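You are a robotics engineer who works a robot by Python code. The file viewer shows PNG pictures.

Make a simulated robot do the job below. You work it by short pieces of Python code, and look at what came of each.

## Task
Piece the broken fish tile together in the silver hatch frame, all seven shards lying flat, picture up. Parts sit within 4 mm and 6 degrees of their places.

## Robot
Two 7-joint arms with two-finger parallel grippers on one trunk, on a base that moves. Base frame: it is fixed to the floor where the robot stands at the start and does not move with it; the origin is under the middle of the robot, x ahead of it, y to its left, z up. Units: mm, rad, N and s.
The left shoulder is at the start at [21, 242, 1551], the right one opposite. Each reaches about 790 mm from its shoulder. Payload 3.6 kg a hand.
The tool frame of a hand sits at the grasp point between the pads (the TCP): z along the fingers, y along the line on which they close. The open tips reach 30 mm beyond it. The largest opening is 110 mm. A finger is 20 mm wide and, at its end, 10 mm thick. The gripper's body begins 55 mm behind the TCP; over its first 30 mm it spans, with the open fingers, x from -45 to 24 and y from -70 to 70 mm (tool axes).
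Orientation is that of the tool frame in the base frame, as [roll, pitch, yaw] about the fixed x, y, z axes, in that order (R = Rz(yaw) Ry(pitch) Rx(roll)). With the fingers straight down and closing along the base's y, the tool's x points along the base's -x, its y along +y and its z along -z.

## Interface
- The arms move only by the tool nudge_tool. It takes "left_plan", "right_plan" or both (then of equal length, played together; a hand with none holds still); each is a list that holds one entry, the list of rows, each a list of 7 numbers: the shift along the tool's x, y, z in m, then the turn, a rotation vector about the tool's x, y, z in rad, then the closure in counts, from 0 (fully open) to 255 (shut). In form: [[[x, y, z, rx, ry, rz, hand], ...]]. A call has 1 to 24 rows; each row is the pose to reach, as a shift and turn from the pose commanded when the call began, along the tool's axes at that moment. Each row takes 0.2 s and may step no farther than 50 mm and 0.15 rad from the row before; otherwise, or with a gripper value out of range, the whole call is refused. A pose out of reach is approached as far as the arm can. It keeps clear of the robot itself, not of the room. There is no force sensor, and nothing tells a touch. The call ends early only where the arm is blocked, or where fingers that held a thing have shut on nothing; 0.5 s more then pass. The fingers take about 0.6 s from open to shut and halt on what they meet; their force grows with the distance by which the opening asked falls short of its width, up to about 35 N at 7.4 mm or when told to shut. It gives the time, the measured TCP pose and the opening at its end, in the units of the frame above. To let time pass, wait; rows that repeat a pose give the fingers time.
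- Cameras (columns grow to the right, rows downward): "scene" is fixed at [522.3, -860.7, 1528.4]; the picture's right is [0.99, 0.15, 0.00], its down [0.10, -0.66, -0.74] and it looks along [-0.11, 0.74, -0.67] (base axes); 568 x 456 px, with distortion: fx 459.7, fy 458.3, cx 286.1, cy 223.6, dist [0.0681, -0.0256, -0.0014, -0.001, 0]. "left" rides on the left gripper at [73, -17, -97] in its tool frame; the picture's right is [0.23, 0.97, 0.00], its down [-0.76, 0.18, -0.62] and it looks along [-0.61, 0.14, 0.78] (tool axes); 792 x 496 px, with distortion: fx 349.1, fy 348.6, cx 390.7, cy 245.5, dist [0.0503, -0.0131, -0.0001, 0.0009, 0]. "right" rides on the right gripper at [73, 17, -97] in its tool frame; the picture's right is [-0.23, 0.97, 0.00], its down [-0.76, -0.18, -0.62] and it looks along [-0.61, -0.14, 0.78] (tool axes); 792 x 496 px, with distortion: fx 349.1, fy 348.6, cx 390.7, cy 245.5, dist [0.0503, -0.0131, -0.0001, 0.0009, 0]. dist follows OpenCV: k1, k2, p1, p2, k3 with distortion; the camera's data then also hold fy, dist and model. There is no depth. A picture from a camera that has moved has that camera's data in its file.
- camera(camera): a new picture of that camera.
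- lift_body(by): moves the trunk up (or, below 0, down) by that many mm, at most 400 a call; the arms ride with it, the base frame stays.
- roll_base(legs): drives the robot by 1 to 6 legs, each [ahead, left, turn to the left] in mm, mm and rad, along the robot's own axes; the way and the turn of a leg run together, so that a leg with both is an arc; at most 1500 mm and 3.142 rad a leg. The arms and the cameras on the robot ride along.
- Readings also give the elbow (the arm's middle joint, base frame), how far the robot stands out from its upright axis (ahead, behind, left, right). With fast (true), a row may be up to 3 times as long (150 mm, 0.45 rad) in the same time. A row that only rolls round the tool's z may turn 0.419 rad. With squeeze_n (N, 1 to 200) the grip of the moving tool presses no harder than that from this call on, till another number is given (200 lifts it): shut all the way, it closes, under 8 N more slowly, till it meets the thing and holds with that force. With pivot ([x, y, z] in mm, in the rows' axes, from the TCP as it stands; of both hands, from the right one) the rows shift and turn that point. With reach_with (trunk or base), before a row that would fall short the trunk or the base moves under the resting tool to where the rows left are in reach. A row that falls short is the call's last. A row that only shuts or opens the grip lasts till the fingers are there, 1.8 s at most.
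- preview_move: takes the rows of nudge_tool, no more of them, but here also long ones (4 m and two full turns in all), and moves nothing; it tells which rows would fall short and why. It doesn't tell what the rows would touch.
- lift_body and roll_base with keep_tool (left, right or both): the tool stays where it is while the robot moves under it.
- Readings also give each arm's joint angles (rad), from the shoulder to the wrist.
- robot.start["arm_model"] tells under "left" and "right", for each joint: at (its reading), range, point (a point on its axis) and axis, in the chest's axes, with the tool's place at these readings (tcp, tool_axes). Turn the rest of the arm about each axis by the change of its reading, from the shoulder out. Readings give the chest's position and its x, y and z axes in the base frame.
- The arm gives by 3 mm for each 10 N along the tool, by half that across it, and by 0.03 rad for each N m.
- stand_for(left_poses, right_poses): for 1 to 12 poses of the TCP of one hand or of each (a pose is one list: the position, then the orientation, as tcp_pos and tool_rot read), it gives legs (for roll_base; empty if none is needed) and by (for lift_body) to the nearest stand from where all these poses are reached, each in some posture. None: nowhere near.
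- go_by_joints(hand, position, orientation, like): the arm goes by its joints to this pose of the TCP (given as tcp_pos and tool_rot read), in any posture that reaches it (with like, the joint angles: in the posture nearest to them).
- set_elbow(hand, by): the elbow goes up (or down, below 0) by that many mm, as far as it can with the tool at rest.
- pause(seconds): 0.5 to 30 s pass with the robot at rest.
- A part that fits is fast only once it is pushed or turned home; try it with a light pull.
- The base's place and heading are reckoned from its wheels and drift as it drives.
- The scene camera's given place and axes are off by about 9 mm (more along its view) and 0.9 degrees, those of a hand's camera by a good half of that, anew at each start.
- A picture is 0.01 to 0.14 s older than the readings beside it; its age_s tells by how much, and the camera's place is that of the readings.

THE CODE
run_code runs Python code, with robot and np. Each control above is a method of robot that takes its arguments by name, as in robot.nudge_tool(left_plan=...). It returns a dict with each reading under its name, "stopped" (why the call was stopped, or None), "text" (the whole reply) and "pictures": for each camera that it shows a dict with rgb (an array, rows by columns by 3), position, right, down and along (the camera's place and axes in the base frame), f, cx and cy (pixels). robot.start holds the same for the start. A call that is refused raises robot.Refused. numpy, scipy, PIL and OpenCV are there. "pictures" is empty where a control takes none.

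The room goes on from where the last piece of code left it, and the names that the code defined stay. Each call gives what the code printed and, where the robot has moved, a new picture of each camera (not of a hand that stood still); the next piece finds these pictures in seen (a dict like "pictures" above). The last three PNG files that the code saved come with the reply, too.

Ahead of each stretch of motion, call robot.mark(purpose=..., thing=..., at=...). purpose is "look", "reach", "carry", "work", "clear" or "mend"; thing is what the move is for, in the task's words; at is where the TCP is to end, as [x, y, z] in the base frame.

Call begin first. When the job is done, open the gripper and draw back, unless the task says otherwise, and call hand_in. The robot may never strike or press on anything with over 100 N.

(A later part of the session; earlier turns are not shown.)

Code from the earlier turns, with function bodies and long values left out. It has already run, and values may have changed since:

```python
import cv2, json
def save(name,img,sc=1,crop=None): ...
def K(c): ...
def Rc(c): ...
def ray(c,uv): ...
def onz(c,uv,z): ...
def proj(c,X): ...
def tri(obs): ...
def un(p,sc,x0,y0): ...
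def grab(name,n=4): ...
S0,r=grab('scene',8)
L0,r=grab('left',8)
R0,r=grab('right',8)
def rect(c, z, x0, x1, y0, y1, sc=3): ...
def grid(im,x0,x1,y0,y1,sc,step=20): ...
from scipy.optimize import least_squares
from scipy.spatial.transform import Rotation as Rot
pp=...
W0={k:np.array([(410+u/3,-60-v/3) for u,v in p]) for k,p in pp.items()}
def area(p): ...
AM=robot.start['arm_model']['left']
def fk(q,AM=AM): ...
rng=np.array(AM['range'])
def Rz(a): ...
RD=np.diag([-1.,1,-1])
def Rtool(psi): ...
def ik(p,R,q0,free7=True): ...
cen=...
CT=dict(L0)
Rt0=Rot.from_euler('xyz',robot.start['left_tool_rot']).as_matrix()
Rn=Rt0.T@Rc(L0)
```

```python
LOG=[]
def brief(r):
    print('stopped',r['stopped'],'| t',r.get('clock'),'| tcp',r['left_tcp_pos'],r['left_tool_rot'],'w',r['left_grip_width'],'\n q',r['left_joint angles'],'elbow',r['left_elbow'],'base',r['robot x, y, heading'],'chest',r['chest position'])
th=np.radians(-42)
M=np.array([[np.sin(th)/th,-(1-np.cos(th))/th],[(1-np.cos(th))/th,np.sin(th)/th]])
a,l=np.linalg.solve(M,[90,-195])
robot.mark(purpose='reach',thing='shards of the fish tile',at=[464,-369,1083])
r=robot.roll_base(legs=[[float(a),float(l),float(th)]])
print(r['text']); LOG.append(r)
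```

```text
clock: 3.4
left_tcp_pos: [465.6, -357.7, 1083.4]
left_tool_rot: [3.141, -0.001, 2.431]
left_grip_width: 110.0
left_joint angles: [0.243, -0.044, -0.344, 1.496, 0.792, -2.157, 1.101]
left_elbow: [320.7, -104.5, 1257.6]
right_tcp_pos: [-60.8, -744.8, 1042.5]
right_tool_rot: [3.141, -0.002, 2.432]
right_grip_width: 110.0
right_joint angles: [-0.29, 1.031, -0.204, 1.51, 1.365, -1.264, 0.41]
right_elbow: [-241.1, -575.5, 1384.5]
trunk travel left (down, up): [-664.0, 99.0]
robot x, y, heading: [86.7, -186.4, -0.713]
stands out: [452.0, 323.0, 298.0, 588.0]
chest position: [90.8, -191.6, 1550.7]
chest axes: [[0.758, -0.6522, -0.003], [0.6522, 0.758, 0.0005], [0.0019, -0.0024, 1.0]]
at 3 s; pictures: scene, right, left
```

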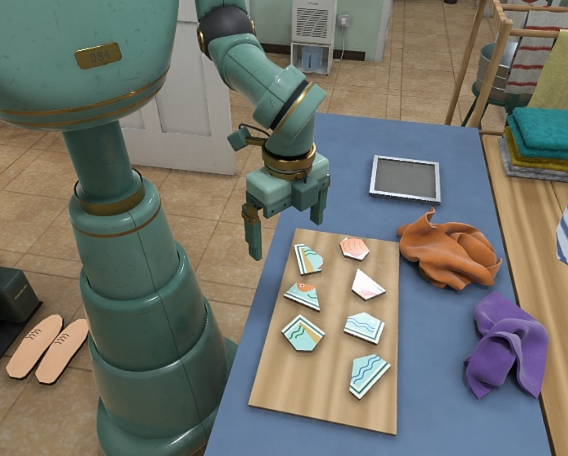

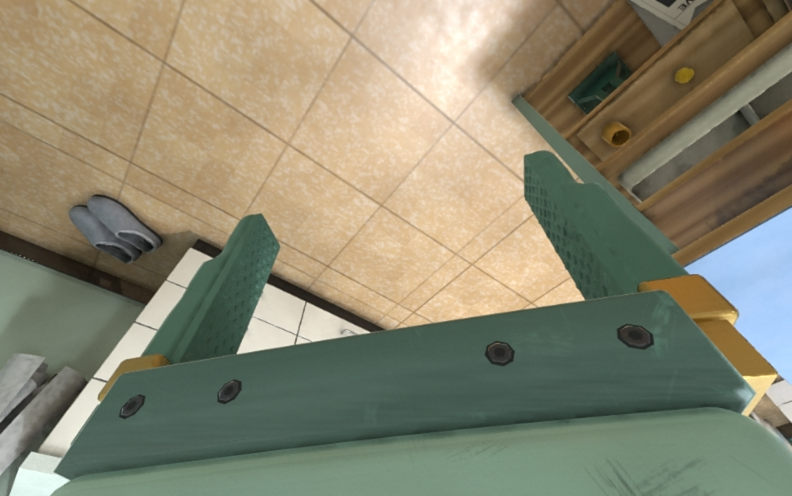

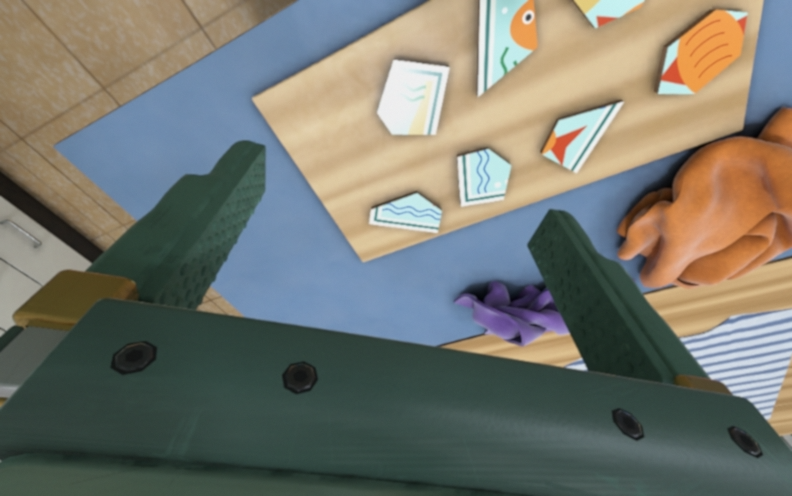

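```python
V=[]
def snap(r,n=4,tag=''):
    c,_=grab('left',n); c['tcp']=np.array(r['left_tcp_pos']);c['rot']=np.array(r['left_tool_rot']);c['w']=r['left_grip_width'];c['tag']=tag;c['q']=np.array(r['left_joint angles']);c['chest']=np.array(r['chest position']);c['chax']=np.array(r['chest axes'])
    c['Rt']=Rot.from_matrix(Rc(c)@RN.T).as_matrix(); c['pt']=c['position']-c['Rt']@PN
    V.append(c); print('view',len(V)-1,tag,'tcp from cam',np.round(c['pt'],1),np.round(Rot.from_matrix(c['Rt']@RD.T).as_euler('xyz',degrees=True),2),'read',c['tcp'],np.round(Rot.from_matrix(Rot.from_euler('xyz',c['rot']).as_matrix()@RD.T).as_euler('xyz',degrees=True),2))
    return c
RN=Rot.from_matrix(Rn).as_matrix(); PN=np.array([73,-17,-97.])
c=snap(r,6,'after drive')
print((Rot.from_euler('xyz',c['rot']).as_matrix().T@Rc(c)).T)
robot.mark(purpose='reach',thing='shards of the fish tile',at=[466,-358,1083])
r=robot.lift_body(by=-330,keep_tool='left'); print(r['text']); LOG.append(r)
c=snap(r,6,'after lift')
print((Rot.from_euler('xyz',c['rot']).as_matrix().T@Rc(c)).T)
```

```text
view 0 after drive tcp from cam [ 466.4 -357.6 1084.1] [  0.1    0.12 -40.7 ] read [ 465.6 -357.7 1083.4] [ 3.000e-02  6.000e-02 -4.071e+01]
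[[ 2.27892274e-01  9.73712689e-01  4.96623746e-06]
 [-7.61582741e-01  1.78308806e-01 -6.23056328e-01]
 [-6.06596340e-01  1.41971421e-01  7.82178072e-01]]
clock: 4.6
left_tcp_pos: [467.3, -357.3, 1083.3]
left_tool_rot: [3.141, 0.001, 2.431]
left_grip_width: 110.0
left_joint angles: [0.239, -0.091, -0.291, 1.583, 0.838, -2.321, 1.155]
left_elbow: [316.1, -111.8, 1228.3]
left hand out of reach, approached as far as the arm can: row 1
right_tcp_pos: [-60.2, -745.0, 1015.0]
right_tool_rot: [3.141, 0.0, 2.432]
right_grip_width: 110.0
right_joint angles: [-0.293, 1.035, -0.201, 1.515, 1.367, -1.262, 0.414]
right_elbow: [-239.5, -574.5, 1357.5]
trunk travel left (down, up): [-635.0, 128.0]
robot x, y, heading: [86.7, -186.2, -0.713]
stands out: [450.0, 323.0, 300.0, 588.0]
chest position: [91.5, -191.1, 1521.8]
chest axes: [[0.7582, -0.6521, -0.0041], [0.6521, 0.7582, 0.0002], [0.003, -0.0028, 1.0]]
view 1 after lift tcp from cam [ 467.  -357.3 1083.8] [  0.05   0.15 -40.73] read [ 467.3 -357.3 1083.3] [ 3.000e-02 -6.000e-02 -4.071e+01]
[[ 2.27316701e-01  9.73811293e-01  2.49815942e-04]
 [-7.63336385e-01  1.78482093e-01 -6.20931305e-01]
 [-6.04750201e-01  1.41069593e-01  7.83888885e-01]]
at 5 s; pictures: scene, right
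```

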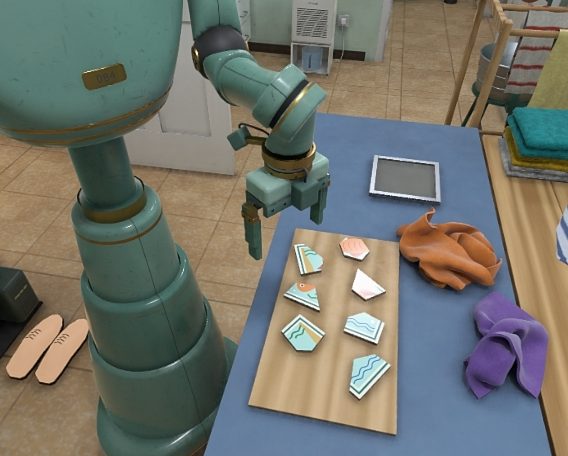

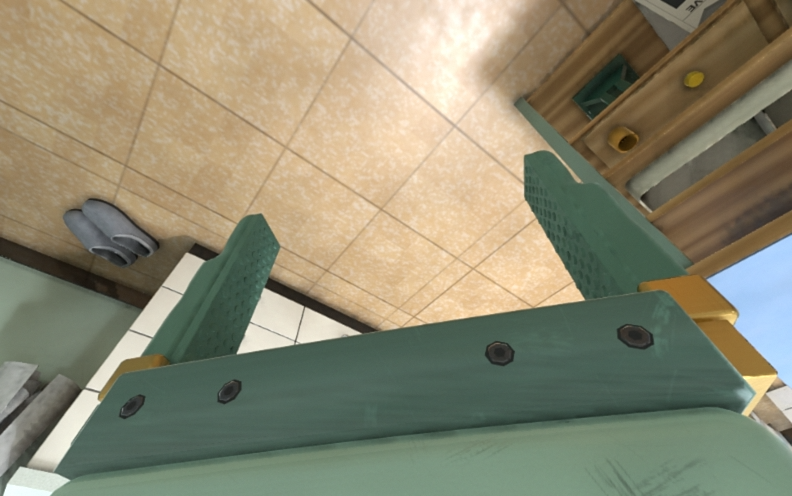

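```python
def cnt(w): return float(np.clip(255*(1-w/110.),0,255))
def cur(): return V[-1]['pt'].copy(),V[-1]['Rt'].copy()
def row(p0,R0_,p,R,g):
    return [*map(float,R0_.T@(np.array(p)-p0)/1000),*map(float,Rot.from_matrix(R0_.T@R).as_rotvec()),float(g)]
p0,Ra=cur()
dz=292
D=np.radians
seq=[((490,-178,940),-73),((490,-178,840),-73),((560,0,900),-85),((660,200,845),-94),((750,212,845),-94),((615,-430,900),-126),((615,-430,840),-126)]
r=robot.preview_move(left_plan=[[row(p0,Ra,np.array(p)+[0,0,dz],Rtool(D(a)),0) for p,a in seq]]); print(r['text'])
# swivel study at the present pose
q0=V[-1]['q']; a,b,pts=fk(q0); print(pts[3],pts[5])
for ez in (-250,-200,-150,-100,-50):
  for up in (0,150,292):
    def f(q):
        a2,b2,p2=fk(q); return np.r_[a2-a-[0,0,up],200*Rot.from_matrix(b2@b.T).as_rotvec(),p2[3][2]-ez-up*0.6]
    s=least_squares(f,q0); print(ez,up,np.round(s.x,2),np.round(V[-1]['chax'].T@fk(s.x)[2][3]+V[-1]['chest']-[0,0,up]))
```

```text
every row is in reach
[ 120.1668613   205.3126002  -294.24926758] [ 392.8022118   120.55683354 -246.37016625]
-250 0 [ 0.23 -0.59  0.25  1.58  0.07 -2.04  0.47] [ 221. -203. 1271.]
-250 150 [ 0.5  -0.93  0.46  1.87  1.22 -3.95  1.75] [ 195. -280. 1211.]
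-250 292 [ 0.97 -1.06  0.65  1.91  0.57 -3.57  1.3 ] [ 207. -319. 1154.]
-200 0 [ 0.37 -0.82  0.63  1.58 -0.33 -1.77  0.13] [ 201. -253. 1321.]
-200 150 [ 0.72 -1.09  0.8   1.87  1.25 -4.26  1.85] [ 183. -302. 1261.]
-200 292 [ 1.3  -1.18  1.09  1.91  0.76 -3.99  1.61] [ 189. -323. 1204.]
-150 0 [ 0.64 -0.97  1.07  1.58 -0.63 -1.52 -0.11] [ 203. -288. 1371.]
-150 150 [ 1.09 -1.18  1.29  1.87  1.25 -4.52  1.92] [ 183. -317. 1311.]
-150 292 [ 1.78 -1.22  1.68  1.91  0.82 -4.29  1.79] [ 181. -322. 1254.]
-100 0 [ 1.02 -1.02  1.61  1.58 -0.89 -1.26 -0.31] [ 221. -314. 1421.]
-100 150 [ 1.56 -1.18  1.87  1.87  1.23 -4.77  1.99] [ 193. -325. 1361.]
-100 292 [ 2.21 -1.15  2.22  1.91  0.82 -4.55  1.95] [ 183. -314. 1304.]
-50 0 [ 1.4  -0.95  2.17  1.58 -1.17 -0.97 -0.47] [ 257. -329. 1471.]
-50 150 [ 1.94 -1.08  2.37  1.87  1.19 -5.02  2.08] [ 214. -327. 1411.]
-50 292 [ 2.48 -1.01  2.6   1.91  0.78 -4.79  2.1 ] [ 196. -300. 1354.]
at 5 s; pictures: scene
```

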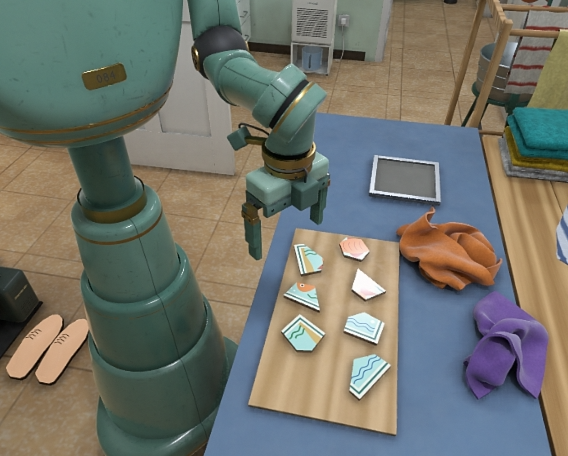

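```python
def psi_of(R): 
    M=R@RD.T; return np.arctan2(M[1,0]-M[0,1],M[0,0]+M[1,1])
def line_rows(p0,Ra,p1,R1,g0,g1,n=None,vmax=40,wmax=.13):
    rv=Rot.from_matrix(Ra.T@R1).as_rotvec(); d=Ra.T@(np.array(p1)-p0)
    if n is None: n=int(max(2,np.ceil(1.3*max(np.linalg.norm(d)/vmax,np.linalg.norm(rv)/wmax))))
    t=np.arange(1,n+1)/n; s=0.5*t+0.5*(3*t**2-2*t**3)
    return [[*map(float,d*k/1000),*map(float,rv*k),float(g1)] for k in s]
rows=line_rows(p0,Ra,(492,-180,1250),Rtool(D(-73)),0,0)
print(len(rows),robot.preview_move(left_plan=[rows])['text'])
robot.mark(purpose='reach',thing='bottom left corner shard',at=[492,-180,1250])
r=robot.nudge_tool(left_plan=[rows]); brief(r); LOG.append(r)
c=snap(r,6,'high over A')
```

```text
8 every row is in reach
stopped None | t 7.5 | tcp [490.4, -180.0, 1249.6] [3.141, 0.001, 1.871] w 110.0 
 q [0.576, 1.052, -0.756, 2.34, 1.974, -2.234, 1.29] elbow [515.5, 105.1, 1389.9] base [86.6, -186.2, -0.713] chest [90.4, -192.1, 1523.7]
view 2 high over A tcp from cam [ 490.7 -181.1 1250.3] [ 1.300e-01 -1.000e-02 -7.293e+01] read [ 490.4 -180.  1249.6] [ 3.00e-02 -6.00e-02 -7.28e+01]
at 8 s; pictures: scene, left
```

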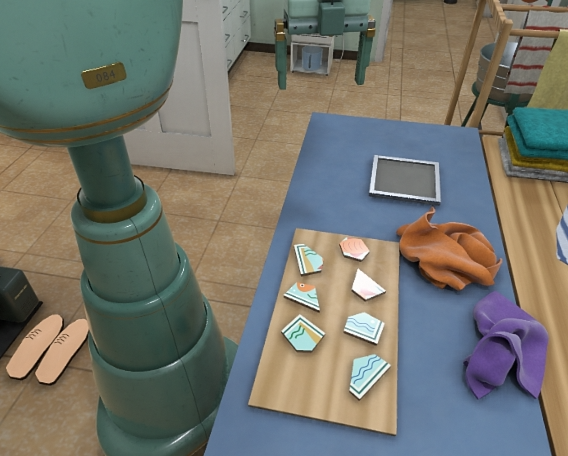

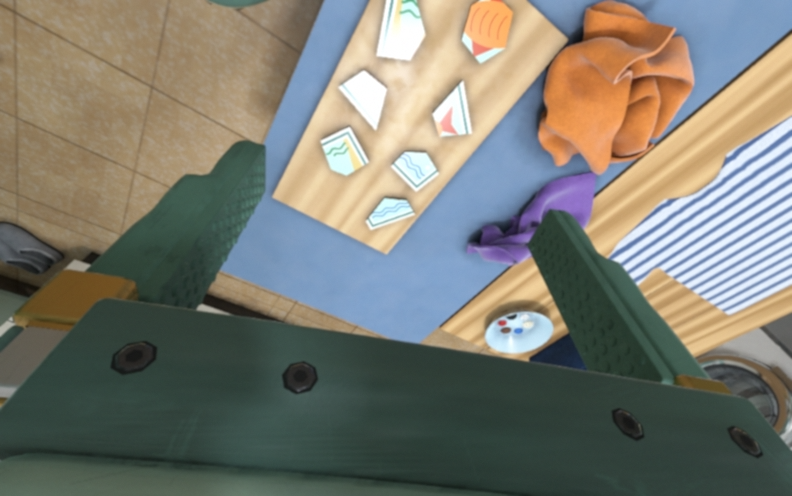

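```python
robot.mark(purpose='reach',thing='bottom left corner shard',at=[491,-181,960])
r=robot.lift_body(by=-290); brief(r); LOG.append(r); print(r['chest axes'])
c=snap(r,8,'over A')
save('a.png',c['rgb'],2)
```

```text
stopped None | t 11.6 | tcp [490.7, -177.7, 960.4] [3.139, -0.001, 1.871] w 110.0 
 q [0.937, 1.236, -1.115, 2.478, 1.861, -1.941, 1.255] elbow [553.9, 100.6, 1152.4] base [86.6, -186.2, -0.713] chest [119.3, -217.0, 1232.3]
[[0.7536, -0.6482, -0.1093], [0.6521, 0.7581, 0.0], [0.0829, -0.0713, 0.994]]
view 3 over A tcp from cam [ 492.2 -178.6  960.5] [ 1.500e-01 -5.000e-02 -7.292e+01] read [ 490.7 -177.7  960.4] [ 1.50e-01  6.00e-02 -7.28e+01]
at 12 s; pictures: scene, right, left, a.png
```

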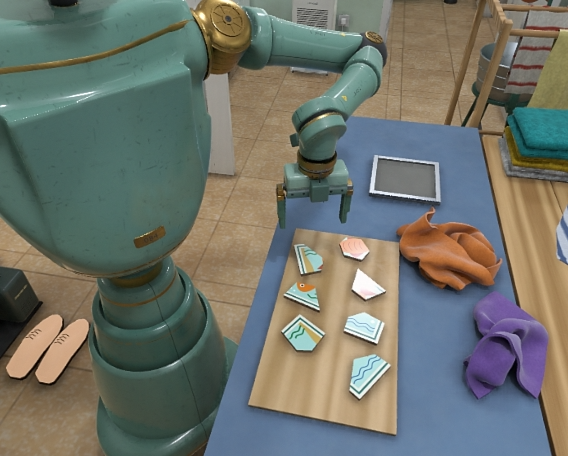

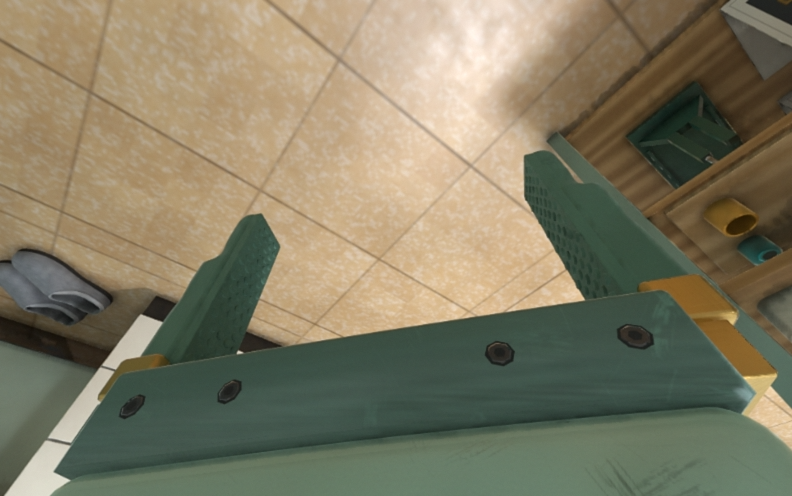

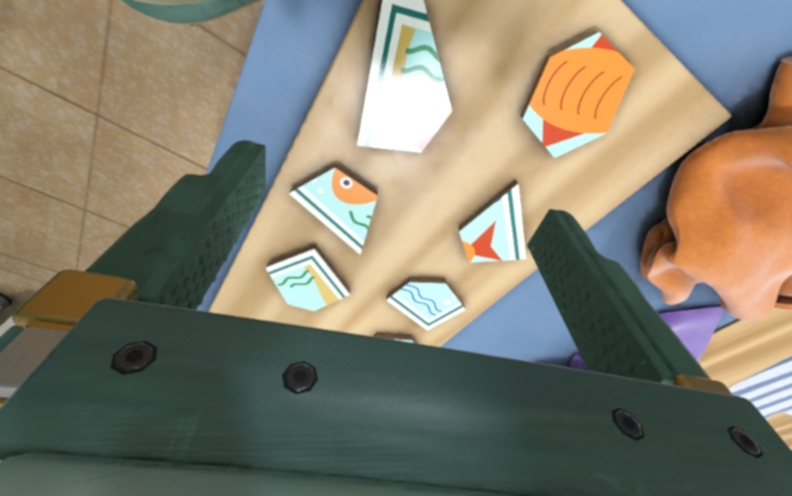

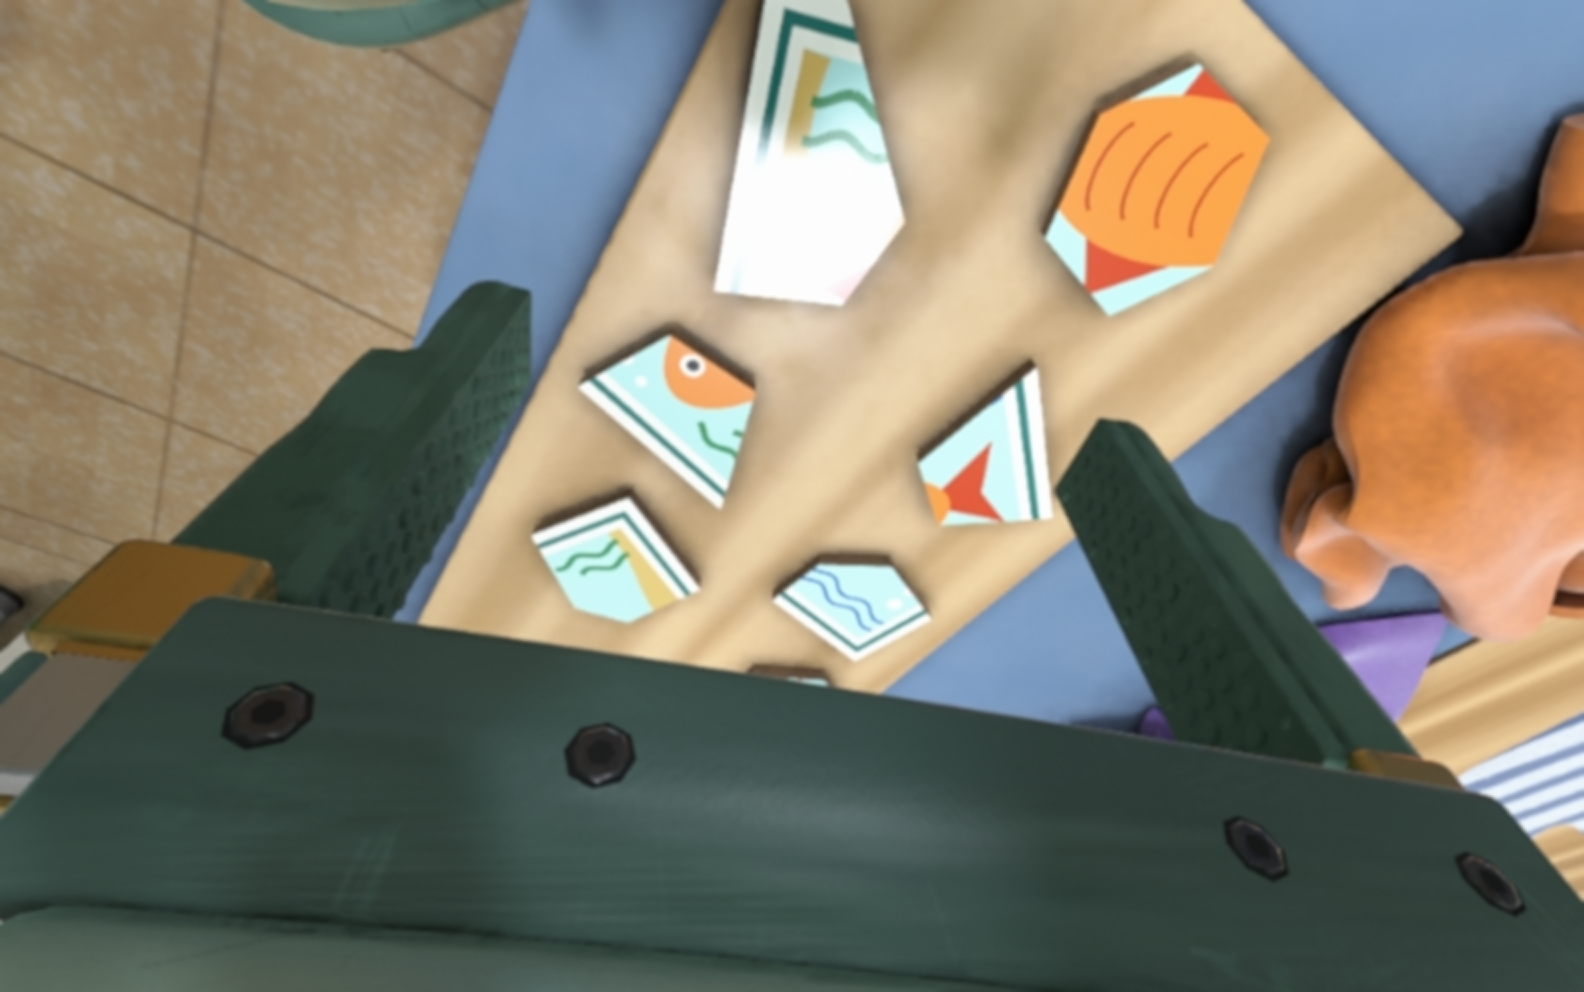

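```python
c=dict(L0); c['Rt']=Rot.from_matrix(Rc(c)@RN.T).as_matrix(); c['pt']=c['position']-c['Rt']@PN; c['tag']='start'; c['w']=110.;c['tcp']=np.array(robot.start['left_tcp_pos']);c['rot']=np.array(robot.start['left_tool_rot'])
VS=c
man=[]
def add(v,k,lst,sc=1,o=(0,0)):
    for i,p in enumerate(lst):
        if p is not None: man.append((v,k,i,un(p,sc,*o)))
add(3,'A',[None,(714,290),(843,305),(906,222)],2);add(3,'B',[(579,387),(720,509),(756,389),(669,335)],2)
add(3,'C',[(627,497),(531,538),(577,608),(628,624),(699,590)],2);add(3,'D',[(1201,64),(1099,114),(1044,238),(1109,315),(1214,267),(1270,139)],2)
add(3,'E',[(1052,518),(1036,366),(918,465),(940,526)],2);add(3,'F',[(856,660),(931,617),(889,564),(816,562),(774,598)],2)
add(0,'C',[(449,66),(394,59),(377,112),(391,134),(435,135)]);add(0,'F',[(461,207),(503,200),(511,165),(488,147),(458,155)])
add(0,'G',[(369,223),(439,233),(441,211),(417,192),(370,210)]);add(0,'E',[(575,172),(623,101),(559,119),(542,152)])
add(0,'D',[(747,12),(714,10),(667,46),(658,94),(694,94),(741,53)]);add(0,'B',[None,(478,96),(535,51)])
add(2,'A',[None,(376,55),(410,60),(426,32)]);add(2,'B',[(339,87),(376,130),(388,89),(365,69)]);add(2,'C',[(350,126),(320,141),(331,169),(347,176),(369,161)])
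add(2,'E',[(472,133),(463,81),(432,114),(440,137)]);add(2,'F',[(416,192),(439,172),(425,152),(406,151),(391,166)]);add(2,'G',[(371,229),(415,214),(406,199),(384,197),(366,220)])
add('s','A',[(424,112),(37,130),(195,338),(358,377),(477,215)],4,(0,30));add('s','E',[(212,742),(358,613),(102,530),(48,603)],4,(0,30));add('s','D',[None,(612,535),(476,543),(470,658)],4,(0,30))
def view(v): return VS if v=='s' else V[v]
def mkcam(c,mount,dv):
    Rt=Rot.from_rotvec(dv[3:]).as_matrix()@c['Rt']; pt=c['pt']+dv[:3]
    R=Rt@RN@Rot.from_rotvec(mount[3:]).as_matrix(); p=pt+Rt@(PN+mount[:3])
    d=dict(c); d.update(position=p,right=R[:,0],down=R[:,1],along=R[:,2],Rt=Rt,pt=pt); return d
class Par:
    def __init__(s): s.d={}; s.sig={}; s.mu={}
    def add(s,k,v,sig=None,mu=None):
        s.d[k]=np.array(v,float); s.sig[k]=None if sig is None else np.broadcast_to(np.array(sig,float),s.d[k].shape).copy(); s.mu[k]=np.array(v if mu is None else mu,float)
    def pack(s,keys): return np.concatenate([s.d[k].ravel() for k in keys])
    def unpack(s,x,keys):
        i=0
        for k in keys:
            n=s.d[k].size; s.d[k]=x[i:i+n].reshape(s.d[k].shape).copy(); i+=n
    def prior(s,keys): return np.concatenate([((s.d[k]-s.mu[k])/s.sig[k]).ravel() for k in keys if s.sig[k] is not None])
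Q=Par()
Q.add('mount',np.zeros(6),[5,5,5,.012,.012,.012])
for v in (0,1,2,3): Q.add(('dv',v),np.zeros(6),[.6,.6,.6,.002,.002,.002])
Q.add(('dv','s'),np.zeros(6),[10,10,.6,.002,.002,.02])
Q.add('ZT',[820.])
for k in W0: Q.add(('P',k),W0[k]+[15,5])
def res(x):
    Q.unpack(x,keys); cams={v:mkcam(view(v),Q.d['mount'],Q.d[('dv',v)]) for v in (0,2,3,'s')}
    return np.r_[np.concatenate([(proj(cams[v],np.r_[Q.d[('P',k)][i],Q.d['ZT']])[0]-uv)/.6 for v,k,i,uv in man]),Q.prior(keys)]
keys=list(Q.d); s=least_squares(res,Q.pack(keys),loss='soft_l1',x_scale='jac'); Q.unpack(s.x,keys)
np.set_printoptions(suppress=True,precision=3,linewidth=160)
print(np.sqrt(np.mean(s.fun**2)))
for k in keys: print(k,Q.d[k].round(4).tolist() if k[0]!='P' else Q.d[k].round(1).tolist())
im=V[3]['rgb']
print(im[100,355:372],im[168,312:335]); print(im[165,259:272])
```

```text
0.9740305288285711
mount [-1.3797, -3.8543, 0.002, -0.0026, -0.0073, 0.0019]
('dv', 0) [0.0557, -0.0942, -0.1727, 0.0004, 0.001, -0.0013]
('dv', 1) [0.0, -0.0, -0.0, 0.0, 0.0, -0.0]
('dv', 2) [-0.2495, -0.0314, 0.0045, -0.0005, 0.0011, 0.0005]
('dv', 3) [0.1831, 0.1043, 0.1931, -0.0004, -0.0011, 0.0004]
('dv', 's') [-0.0773, 7.5185, -0.0225, 0.0005, -0.0001, 0.0158]
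ZT [824.6657]
('P', 'A') [[453.2, -129.5], [478.7, -213.2], [520.7, -195.5], [522.6, -161.2], [473.7, -123.4]]
('P', 'B') [[451.6, -273.5], [525.4, -300.8], [512.1, -243.2], [472.4, -236.2]]
('P', 'C') [[488.0, -315.4], [459.2, -358.1], [492.8, -393.8], [519.4, -392.1], [540.2, -351.9]]
('P', 'D') [[568.6, -86.5], [553.6, -109.3], [564.8, -143.6], [603.9, -152.6], [620.7, -123.4], [601.5, -89.0]]
('P', 'E') [[653.5, -233.0], [596.2, -180.5], [585.1, -237.8], [613.9, -260.5]]
('P', 'F') [[635.6, -359.6], [648.7, -312.0], [609.4, -292.3], [579.2, -307.8], [573.6, -339.1]]
('P', 'G') [[605.1, -468.5], [659.3, -398.2], [629.4, -382.4], [593.0, -397.0], [588.9, -457.4]]
[[208 191 170]
 [202 187 167]
 [197 182 163]
 [191 177 159]
 [183 170 153]
 [176 163 148]
 [168 156 142]
 [161 151 139]
 [166 158 148]
 [197 191 185]
 [236 233 230]
 [251 251 251]
 [253 253 253]
 [253 253 253]
 [253 253 253]
 [253 253 253]
 [253 253 253]] [[189 169 142]
 [185 166 140]
 [182 163 136]
 [178 159 134]
 [173 155 130]
 [168 150 126]
 [161 144 122]
 [151 135 116]
 [137 123 106]
 [122 110  95]
 [111 100  87]
 [101  91  79]
 [ 93  83  73]
 [ 87  78  68]
 [ 82  73  63]
 [ 80  71  60]
 [ 78  71  60]
 [ 82  78  67]
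 [ 94  95  84]
 [114 119 110]
 [140 148 138]
 [168 171 159]
 [189 179 161]]
[[ 58  80  70]
 [ 59  81  71]
 [ 59  81  72]
 [ 56  78  71]
 [ 56  78  74]
 [ 66  89  92]
 [ 86 110 123]
 [103 128 151]
 [108 134 162]
 [107 134 164]
 [106 132 163]
 [105 131 162]
 [104 129 160]]
at 12 s; pictures: none, as the robot has not moved
```

```python
from scipy.ndimage import map_coordinates, gaussian_filter1d
def gmask(c):
    if 'gm' not in c:
        im=c['rgb'].astype(int); R_,G_,B_=im[...,0],im[...,1],im[...,2]
        m=((G_>R_*1.15+2)&(G_>B_*1.03+1)&(G_<150)).astype(np.uint8)
        m=cv2.morphologyEx(m,cv2.MORPH_OPEN,cv2.getStructuringElement(cv2.MORPH_ELLIPSE,(13,13)))
        cv2.fillPoly(m,[np.array([(0,290),(50,266),(135,275),(140,300),(675,378),(680,370),(730,375),(792,420),(792,496),(0,496)])],1)
        n,lab=cv2.connectedComponents(m); m=(lab==lab[490,400]).astype(np.uint8)
        c['gm']=cv2.dilate(m,cv2.getStructuringElement(cv2.MORPH_ELLIPSE,(13,13)))
    return c['gm']
def measure(c,cam,a,b,rad=3.,sign=0,occ=None,trim=4.,minfrac=.3,thr=8,ret=False,maxrms=.45):
    ua,ub=proj(cam,[a,b]); Ln=np.linalg.norm(ub-ua)
    if not np.isfinite(Ln) or Ln<14 or Ln>3000: return None
    n=int(min(120,Ln/2)); t=np.linspace(0,1,n); X=a+(b-a)*t[:,None]
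    q=(X-cam['position'])@Rc(cam); U=proj(cam,X)
    T=np.gradient(U,axis=0);T/=np.linalg.norm(T,axis=1,keepdims=True);N=np.c_[-T[:,1],T[:,0]]   # outward for CCW (world) outlines
    H,Wd=c['rgb'].shape[:2]
    ok=(q[:,2]>10)&(np.hypot(q[:,0],q[:,1])<1.35*q[:,2])&(U[:,0]>6)&(U[:,0]<Wd-7)&(U[:,1]>6)&(U[:,1]<H-7)&(np.linalg.norm(U-ua,axis=1)>trim)&(np.linalg.norm(U-ub,axis=1)>trim)
    U,T,N=U[ok],T[ok],N[ok]
    if len(U)<4: return None
    iu=np.round(U).astype(int); m=gmask(c)[iu[:,1],iu[:,0]]==0
    if occ is not None: m&=occ[iu[:,1],iu[:,0]]==0
    U,T,N=U[m],T[m],N[m]
    if len(U)<max(4,minfrac*n*min(1,60/Ln)): return None
    s=np.arange(-rad-1,rad+1.01,.125); tt=np.array([-1,0,1.])
    Pp=U[:,None,None,:]+N[:,None,None,:]*s[None,:,None,None]+T[:,None,None,:]*tt[None,None,:,None]
    if 'spl' not in c:
        from scipy.ndimage import spline_filter
        c['spl']=[spline_filter(c['rgb'][...,j].astype(float),3) for j in range(3)]
    prof=np.stack([map_coordinates(c['spl'][j],[Pp[...,1],Pp[...,0]],order=3,prefilter=False,mode='nearest').mean(2) for j in range(3)],-1)
    g=gaussian_filter1d(prof,3,axis=1,order=1)*8
    mag=np.linalg.norm(g,axis=2)
    if sign: mag=np.where(g.sum(2)*sign>0,mag,0)
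    mag[:,np.abs(s)>rad]=0
    i=mag.argmax(1); mx=mag.max(1); good=(np.abs(s[i])<rad-.2)&(mx>thr)
    if good.sum()<4: return None
    ar=np.arange(len(i)); y0,y1,y2=mag[ar,i-1],mx,mag[ar,np.minimum(i+1,len(s)-1)]
    off=s[i]+.125*.5*(y0-y2)/(y0-2*y1+y2-1e-9)
    E=(U+N*off[:,None])[good]
    e=(ray(cam,E)@Rc(cam)); e=e[:,:2]/e[:,2:]*cam['f']
    d=e[-1]-e[0]; 
    if np.linalg.norm(d)<6: return None
    d/=np.linalg.norm(d); nn=np.array([-d[1],d[0]]); x=(e-e[0])@d; y=(e-e[0])@nn
    best=None; rs=np.random.RandomState(0)
    for _ in range(60):
        i1,i2=rs.choice(len(x),2,replace=False)
        if abs(x[i1]-x[i2])<.25*np.ptp(x): continue
        k=(y[i2]-y[i1])/(x[i2]-x[i1]); rr=np.abs(y-y[i1]-k*(x-x[i1])); sc=np.minimum(rr,.6).sum()
        if best is None or sc<best[0]: best=(sc,rr<.6)
    if best is None: return None
    inl=best[1]
    if inl.sum()<max(4,.5*len(U)): return None
    pf=np.polyfit(x[inl],y[inl],1); rms=np.std(y[inl]-np.polyval(pf,x[inl]))
    if rms>maxrms: return None
    xm,xs=x[inl].mean(),x[inl].std()
    out=np.array([e[0]+d*xx+nn*np.polyval(pf,xx) for xx in (xm-xs,xm+xs)])/cam['f']
    return dict(n=np.c_[out,np.ones(2)],E=E[inl],sig=np.hypot(.15,.4/np.sqrt(inl.sum()/2)),off=float(np.median(off[good])))
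def cam_of(v): return mkcam(view(v),Q.d['mount'],Q.d[('dv',v)])
def lres(p,R,a,b,n):
    l=np.cross((a-p)@R,(b-p)@R); return (n@l)/np.hypot(l[0],l[1])*349.
OBS=[]
def top3(k): P=Q.d[('P',k)]; return np.c_[P,np.full(len(P),Q.d['ZT'][0])]
def meas_board(v,ks,rad=3.):
    cam=cam_of(v); out=[]
    for k in ks:
        X=top3(k)
        for i in range(len(X)):
            m=measure(view(v),cam,X[i],X[(i+1)%len(X)],rad)
            if m: m.update(v=v,k=k,i=i,kind='top'); out.append(m)
    return out
Q.add('bias',[0.],[.3])
def res(x):
    Q.unpack(x,keys); cams={v:cam_of(v) for v in vs}; cp={v:(c['position'],Rc(c)) for v,c in cams.items()}; X={k:top3(k) for k in W0}
    return np.r_[np.concatenate([(lres(*cp[o['v']],X[o['k']][o['i']],X[o['k']][(o['i']+1)%len(X[o['k']])],o['n'])-Q.d['bias'])/o['sig'] for o in OBS]),Q.prior(keys)]
vs=['s',0,1,2,3]
for k in W0: Q.sig[('P',k)]=np.full(W0[k].shape,100.)
for it in range(2):
    OBS=sum([meas_board(v,W0) for v in vs],[])
    keys=list(Q.d); s=least_squares(res,Q.pack(keys),loss='soft_l1',x_scale='jac',max_nfev=25); Q.unpack(s.x,keys)
    print(len(OBS),np.sqrt(np.mean(s.fun**2)))
sd=np.sqrt(np.diag(np.linalg.inv(s.jac.T@s.jac))); i=0
for k in keys:
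    n=Q.d[k].size
    print(k,Q.d[k].round(4).tolist() if k[0]!='P' else Q.d[k].round(1).tolist(), sd[i:i+n].round(3) if k[0]!='P' else ''); i+=n
def shape(p):
    e=np.roll(p,-1,0)-p; a=np.degrees(np.arctan2(e[:,1],e[:,0])); return np.round(np.linalg.norm(e,axis=1),1),np.round(180-(a-np.roll(a,1))%360,1)
for k in W0: print(k,*shape(Q.d[('P',k)]))
def overlay(v,name,sc=2,crop=None,polys=()):
    im=cv2.resize(view(v)['rgb'],None,fx=sc,fy=sc,interpolation=cv2.INTER_CUBIC); cam=cam_of(v)
    for X in polys:
        Xd=np.concatenate([np.linspace(X[i],X[(i+1)%len(X)],12) for i in range(len(X))])
        cv2.polylines(im,[np.round(np.clip(((proj(cam,Xd)+.5)*sc-.5),-5000,5000)*16).astype(np.int32)],True,(255,0,255),1,cv2.LINE_AA,4)
    for o in OBS:
        if o['v']==v:
            for e in o['E'][::2]: cv2.circle(im,tuple(np.round((e+.5)*sc-.5).astype(int)),1,(255,0,0),-1)
    if crop: im=im[crop[1]*sc:crop[3]*sc,crop[0]*sc:crop[2]*sc]
    save(name,im)
overlay(3,'a.png',3,(240,0,660,360),[top3(k) for k in W0])
```

```text
122 1.1797118511621218
120 0.4871373191505814
mount [-1.2192, -3.267, -0.0018, -0.0003, -0.0073, -0.0006] [2.531 2.687 5.    0.001 0.005 0.006]
('dv', 0) [0.1953, -0.0856, -0.4726, -0.0007, -0.0001, -0.0017] [0.507 0.461 0.497 0.001 0.002 0.001]
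('dv', 1) [-0.165, -0.0019, 0.4371, -0.0009, -0.0003, -0.0008] [0.503 0.459 0.495 0.001 0.002 0.001]
('dv', 2) [0.0027, 0.0016, -0.0463, -0.0004, -0.0001, 0.0005] [0.529 0.525 0.559 0.001 0.001 0.001]
('dv', 3) [-0.0358, 0.0515, 0.1189, 0.0007, 0.0005, 0.0019] [0.527 0.52  0.538 0.001 0.001 0.001]
('dv', 's') [0.0709, 9.7035, -0.0527, 0.0013, 0.0009, 0.014] [5.612 2.989 0.544 0.002 0.002 0.002]
ZT [822.9981] [5.149]
('P', 'A') [[452.8, -128.4], [478.7, -213.2], [520.1, -195.1], [522.0, -161.1], [473.6, -122.0]] 
('P', 'B') [[450.6, -273.8], [525.8, -300.9], [510.6, -241.1], [472.0, -236.4]] 
('P', 'C') [[488.4, -315.1], [458.8, -357.9], [492.7, -394.4], [519.2, -391.1], [540.2, -351.0]] 
('P', 'D') [[567.9, -85.8], [553.5, -108.0], [565.2, -142.5], [603.8, -151.8], [620.1, -122.5], [602.0, -88.2]] 
('P', 'E') [[653.9, -231.7], [596.2, -179.1], [585.2, -237.0], [613.5, -260.3]] 
('P', 'F') [[630.0, -357.5], [644.6, -309.4], [611.1, -291.8], [580.9, -307.8], [574.0, -340.1]] 
('P', 'G') [[593.5, -469.5], [650.3, -394.1], [630.4, -381.4], [594.0, -397.5], [588.4, -461.1]] 
bias [0.1628] [0.076]
A [88.6 45.2 34.1 62.2 21.7] [ 90.2  83.3 116.9 125.6 123.9]
B [79.9 61.7 38.9 43.1] [ 80.   55.9 111.2 112.8]
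C [52.1 49.8 26.7 45.3 63. ] [ 90.  102.4 126.  124.5  97.1]
D [26.4 36.5 39.7 33.5 38.8 34.2] [118.9 128.3 122.2 105.6 123.1 121.8]
E [78.  58.9 36.6 49.5] [ 77.7  58.4 118.5 105.4]
F [50.3 37.8 34.1 33.1 58.6] [ 89.7 100.7 124.6 129.9  95.1]
G [94.4 23.6 39.8 63.9  9.8] [ 68.5  85.5 123.6 118.9 143.4]
at 12 s; pictures: a.png
```

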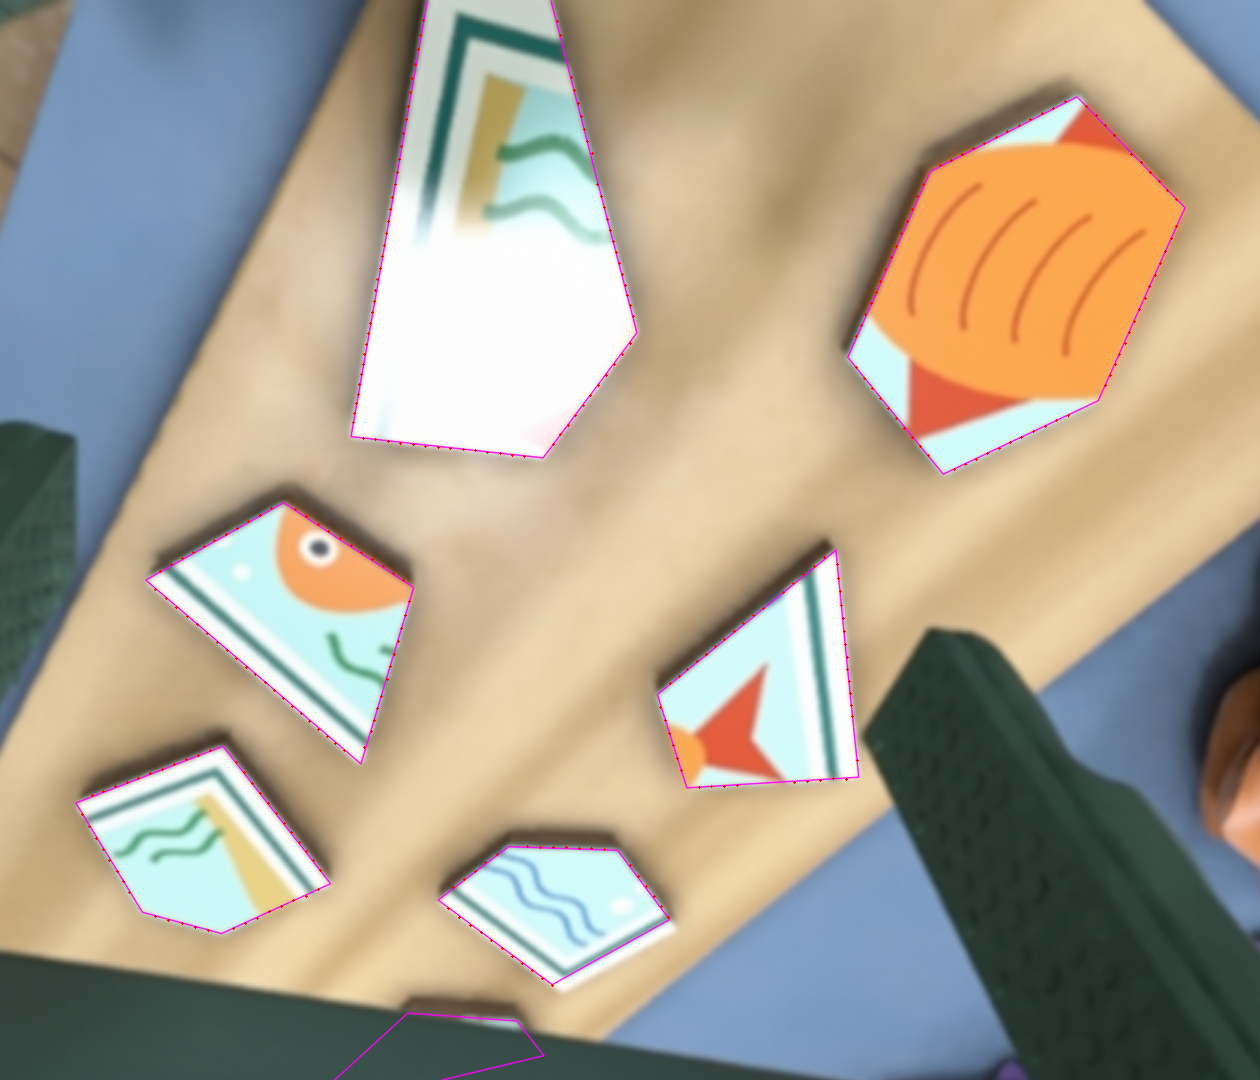

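```python
OUTER={'A':[0,4],'B':[0],'C':[0,4],'D':[],'E':[0],'F':[0,4],'G':[0,4]}
def meas_poly(v,k,X,rad=3.,occ=None,skip=(),**kw):
    cam=cam_of(v); out=[]
    for i in range(len(X)):
        if i in skip: continue
        a,b=X[i],X[(i+1)%len(X)]; rr=rad; sg=0
        if i in OUTER[k]:
            e=(b-a)/np.linalg.norm(b-a); nin=np.array([-e[1],e[0],0]); m_=(a+b)/2
            u=proj(cam,[m_,m_+e,m_+4.5*nin]); t=u[1]-u[0];t/=np.linalg.norm(t); d=abs(t[0]*(u[2]-u[0])[1]-t[1]*(u[2]-u[0])[0])
            rr=min(rad,max(1.4,.6*d)); sg=-1
        m=measure(view(v),cam,a,b,rr,sg,occ)
        if m: m.update(v=v,k=k,i=i,**kw); out.append(m)
    return out
def meas_board(v,ks,rad=3.,occ=None): return sum([meas_poly(v,k,top3(k),rad,occ,kind='top') for k in ks],[])
Q.d[('P','F')]=np.array([[634.6, -358.8], [648.2, -311.4], [611.1, -291.8], [580.9, -307.8], [574.0, -340.1]])
Q.d[('P','G')]=np.array([[606.1, -469.5], [658.3, -398.6], [630.4, -381.4], [594.0, -397.5], [588.9, -457.0]])
# finger edges in the tool frame
Q.add('fing',[9.5,0.2],[.7,.5])
def flines(w):
    a,dl=Q.d['fing']; y=w/2+dl
    return [np.array(x,float) for x in ([[a,-y,30],[-a,-y,30]],[[a,y,30],[-a,y,30]],[[-a,-y,30],[-a,-y,-5]],[[-a,y,30],[-a,y,-5]],[[a,-y+1,30],[a,-y-5.5,30]],[[a,y-1,30],[a,y+5.5,30]])]
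def toolcam(c):
    m=Q.d['mount'];R=RN@Rot.from_rotvec(m[3:]).as_matrix(); d=dict(c); d.update(position=PN+m[:3],right=R[:,0],down=R[:,1],along=R[:,2]); return d
FC=[(110.,0,(265.1,145.4)),(110.,1,(265.1,190.1)),(110.,2,(549.6,208.9)),(110.,3,(526.6,244.9))]
def fcorner(w,j):
    a,dl=Q.d['fing']; y=w/2+dl; return [[a,-y,30],[-a,-y,30],[a,y,30],[-a,y,30]][j]
def res(x):
    Q.unpack(x,keys); cams={v:cam_of(v) for v in vs}; cp={v:(c['position'],Rc(c)) for v,c in cams.items()}; X={k:top3(k) for k in W0}
    tc=toolcam(VS)
    return np.r_[np.concatenate([(lres(*cp[o['v']],X[o['k']][o['i']],X[o['k']][(o['i']+1)%len(X[o['k']])],o['n'])-Q.d['bias'])/o['sig'] for o in OBS]),Q.prior(keys),
       ((proj(tc,[fcorner(w,j) for w,j,_ in FC])-np.array([u for _,_,u in FC]))/.4).ravel()]
for it in range(2):
    OBS=sum([meas_board(v,W0) for v in vs],[])
    keys=list(Q.d); s=least_squares(res,Q.pack(keys),loss='soft_l1' if it else 'linear',x_scale='jac',max_nfev=25); Q.unpack(s.x,keys)
    print(len(OBS),np.sqrt(np.mean(s.fun**2)),s.fun[-8:]*.4)
sd=np.sqrt(np.diag(np.linalg.inv(s.jac.T@s.jac))); i=0
for k in keys:
    n=Q.d[k].size
    print(k,Q.d[k].round(4).tolist() if k[0]!='P' else Q.d[k].round(1).tolist(), sd[i:i+n].round(3) if k[0]!='P' else ''); i+=n
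for k in W0: print(k,*shape(Q.d[('P',k)]))
# side-face profiles -> thickness
def zprof(v,a,b,zs):
    cam=cam_of(v); im=view(v)['rgb'].astype(float).mean(2); out=[]
    for z in zs:
        X=np.linspace(a,b,30)[8:22]+[0,0,z]; u=proj(cam,X); out.append(map_coordinates(im,[u[:,1],u[:,0]],order=1).mean())
    return np.array(out)
zs=np.arange(2,-17,-1.); print(zs)
for v,k,i in [(3,'E',1),(3,'B',2),(3,'C',0),(3,'F',2),(3,'G',2),(3,'D',0),('s','A',4)]:
    X=top3(k); print(k,zprof(v,X[i],X[(i+1)%len(X)],zs).round())
```

```text
127 0.47243539234330484 [ 0.316 -0.114 -0.365  0.358 -0.178  0.021  0.233 -0.302]
127 0.5036751989664893 [ 0.295 -0.101 -0.376  0.401 -0.167  0.017  0.234 -0.272]
mount [-4.3207, -6.0824, 7.7148, -0.0002, 0.0004, -0.0109] [0.642 0.344 1.06  0.001 0.002 0.001]
('dv', 0) [0.36, -0.1605, -0.4959, -0.0005, -0.0003, -0.002] [0.482 0.435 0.492 0.001 0.002 0.001]
('dv', 1) [-0.025, -0.0425, 0.4405, -0.0008, -0.0006, -0.0012] [0.447 0.43  0.488 0.001 0.002 0.001]
('dv', 2) [-0.0651, 0.0605, -0.0807, -0.0003, -0.0002, 0.0005] [0.518 0.517 0.514 0.001 0.001 0.001]
('dv', 3) [-0.2167, 0.1129, 0.187, 0.0009, 0.0007, 0.0015] [0.467 0.466 0.499 0.001 0.001 0.001]
('dv', 's') [-7.7145, 7.0907, -0.0718, 0.0016, 0.0011, 0.0136] [1.17  1.43  0.546 0.002 0.002 0.002]
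ZT [815.4215] [1.245]
('P', 'A') [[451.0, -132.1], [477.8, -216.5], [519.0, -197.9], [520.5, -163.9], [471.6, -125.4]] 
('P', 'B') [[450.5, -277.5], [526.0, -303.6], [510.1, -244.0], [471.5, -239.8]] 
('P', 'C') [[488.9, -318.2], [459.8, -361.4], [494.1, -397.4], [520.6, -393.8], [541.1, -353.4]] 
('P', 'D') [[565.4, -88.0], [551.3, -110.4], [563.4, -144.8], [602.1, -153.6], [618.0, -124.1], [599.5, -90.0]] 
('P', 'E') [[653.2, -232.8], [594.9, -180.9], [584.6, -239.0], [613.2, -261.9]] 
('P', 'F') [[636.1, -360.4], [650.0, -313.0], [611.2, -293.4], [581.2, -309.7], [574.6, -342.2]] 
('P', 'G') [[603.7, -477.1], [660.1, -400.2], [631.4, -382.7], [595.4, -399.2], [590.6, -461.2]] 
bias [0.1474] [0.074]
fing [9.3574, 0.3054] [0.138 0.479]
A [88.6 45.2 34.1 62.2 21.7] [ 90.3  83.3 117.  125.6 123.9]
B [79.9 61.7 38.9 43.1] [ 80.   55.9 111.2 112.8]
C [52.1 49.8 26.7 45.4 63. ] [ 90.  102.4 126.  124.5  97.1]
D [26.4 36.5 39.7 33.5 38.8 34.2] [118.9 128.3 122.2 105.6 123.1 121.8]
E [78.  59.  36.6 49.5] [ 77.7  58.5 118.5 105.4]
F [49.3 43.5 34.1 33.1 64.1] [ 89.9 100.4 124.7 129.9  95.1]
G [95.4 33.5 39.6 62.2 20.6] [ 75.7  85.2 124.  119.  136.1]
[  2.   1.   0.  -1.  -2.  -3.  -4.  -5.  -6.  -7.  -8.  -9. -10. -11. -12. -13. -14. -15. -16.]
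E [223. 196. 156. 114.  85.  70.  65.  66.  71.  82.  95. 106. 115. 123. 129. 134. 138. 142. 146.]
B [185. 167. 142. 114.  90.  76.  71.  70.  73.  76.  81.  87.  94. 104. 116. 128. 138. 147. 153.]
C [232. 205. 168. 128.  93.  73.  65.  64.  65.  69.  74.  80.  89.  98. 108. 117. 125. 131. 135.]
F [230. 210. 170. 128.  95.  83.  80.  78.  78.  85.  98. 114. 129. 144. 157. 168. 176. 182. 186.]
G [ 96. 110. 112. 101.  88.  81.  79.  77.  78.  86. 101. 118. 132. 144. 154. 162. 169. 175. 179.]
D [212. 192. 163. 132. 108.  95.  91.  89.  89.  89.  90.  91.  93.  97. 103. 111. 120. 130. 139.]
A [242. 220. 182. 141. 112.  98.  94.  92.  91.  91.  93.  97. 104. 113. 125. 137. 148. 158. 164.]
at 12 s; pictures: none, as the robot has not moved
```

```python
BG=(575,675,-485,-370)
save('a.png',np.hstack([grid(rect(cam_of(v),815.4,*BG,6),*BG,6,10) for v in (0,2)]))
# scene camera from the shards
sp=[];su=[]
for k in 'ABCDEF':
    for i,p in enumerate(W0[k]): sp.append(top3(k)[i]); su.append(proj(S0,[p[0],p[1],815])[0])
sp=np.array(sp);su=np.array(su)
def scam(x):
    d=dict(S0);R=Rc(S0)@Rot.from_rotvec(x[3:]).as_matrix(); d.update(position=S0['position']+x[:3],right=R[:,0],down=R[:,1],along=R[:,2]); return d
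s=least_squares(lambda x:np.r_[((proj(scam(x),sp)-su)/.5).ravel(),x[:3]/8,x[3:]/.015],np.zeros(6),loss='soft_l1'); SX=s.x; print(s.x,np.std(s.fun))
SC=scam(SX)
B2=(600,810,60,280)
save('b.png',np.hstack([grid(rect(SC,812,*B2,4),*B2,4),grid(rect(cam_of('s'),812,*B2,4),*B2,4)]))
print('table corner',tri([(cam_of(0),(54,146)),(cam_of(2),(219,272))]))
print('board corner',tri([(cam_of(0),(743,130)),(cam_of(2),(569,39)),(cam_of(3),(732,116))]))
print('board corner',tri([(cam_of(0),(252,98)),(cam_of(2),(272,197))]),tri([(cam_of(0),(362,262)),(cam_of(2),(387,254))]))
```

```text
[16.582  2.832 11.823 -0.003  0.002 -0.01 ] 0.6419188307560816
table corner (array([ 375.66 , -848.245,  699.266]), [array([3.1, 8. ]), array([-2.9, -3.4])])
board corner (array([686.418, -75.146, 805.898]), [array([-0.2, -0.4]), array([-0.1,  0.4]), array([ 1.1, -0.3])])
board corner (array([ 428.966, -502.953,  807.156]), [array([0.1, 0.4]), array([-0.1, -0.2])]) (array([ 671.544, -518.201,  799.121]), [array([ 0.1, -0.2]), array([0. , 0.1])])
at 12 s; pictures: a.png, b.png
```

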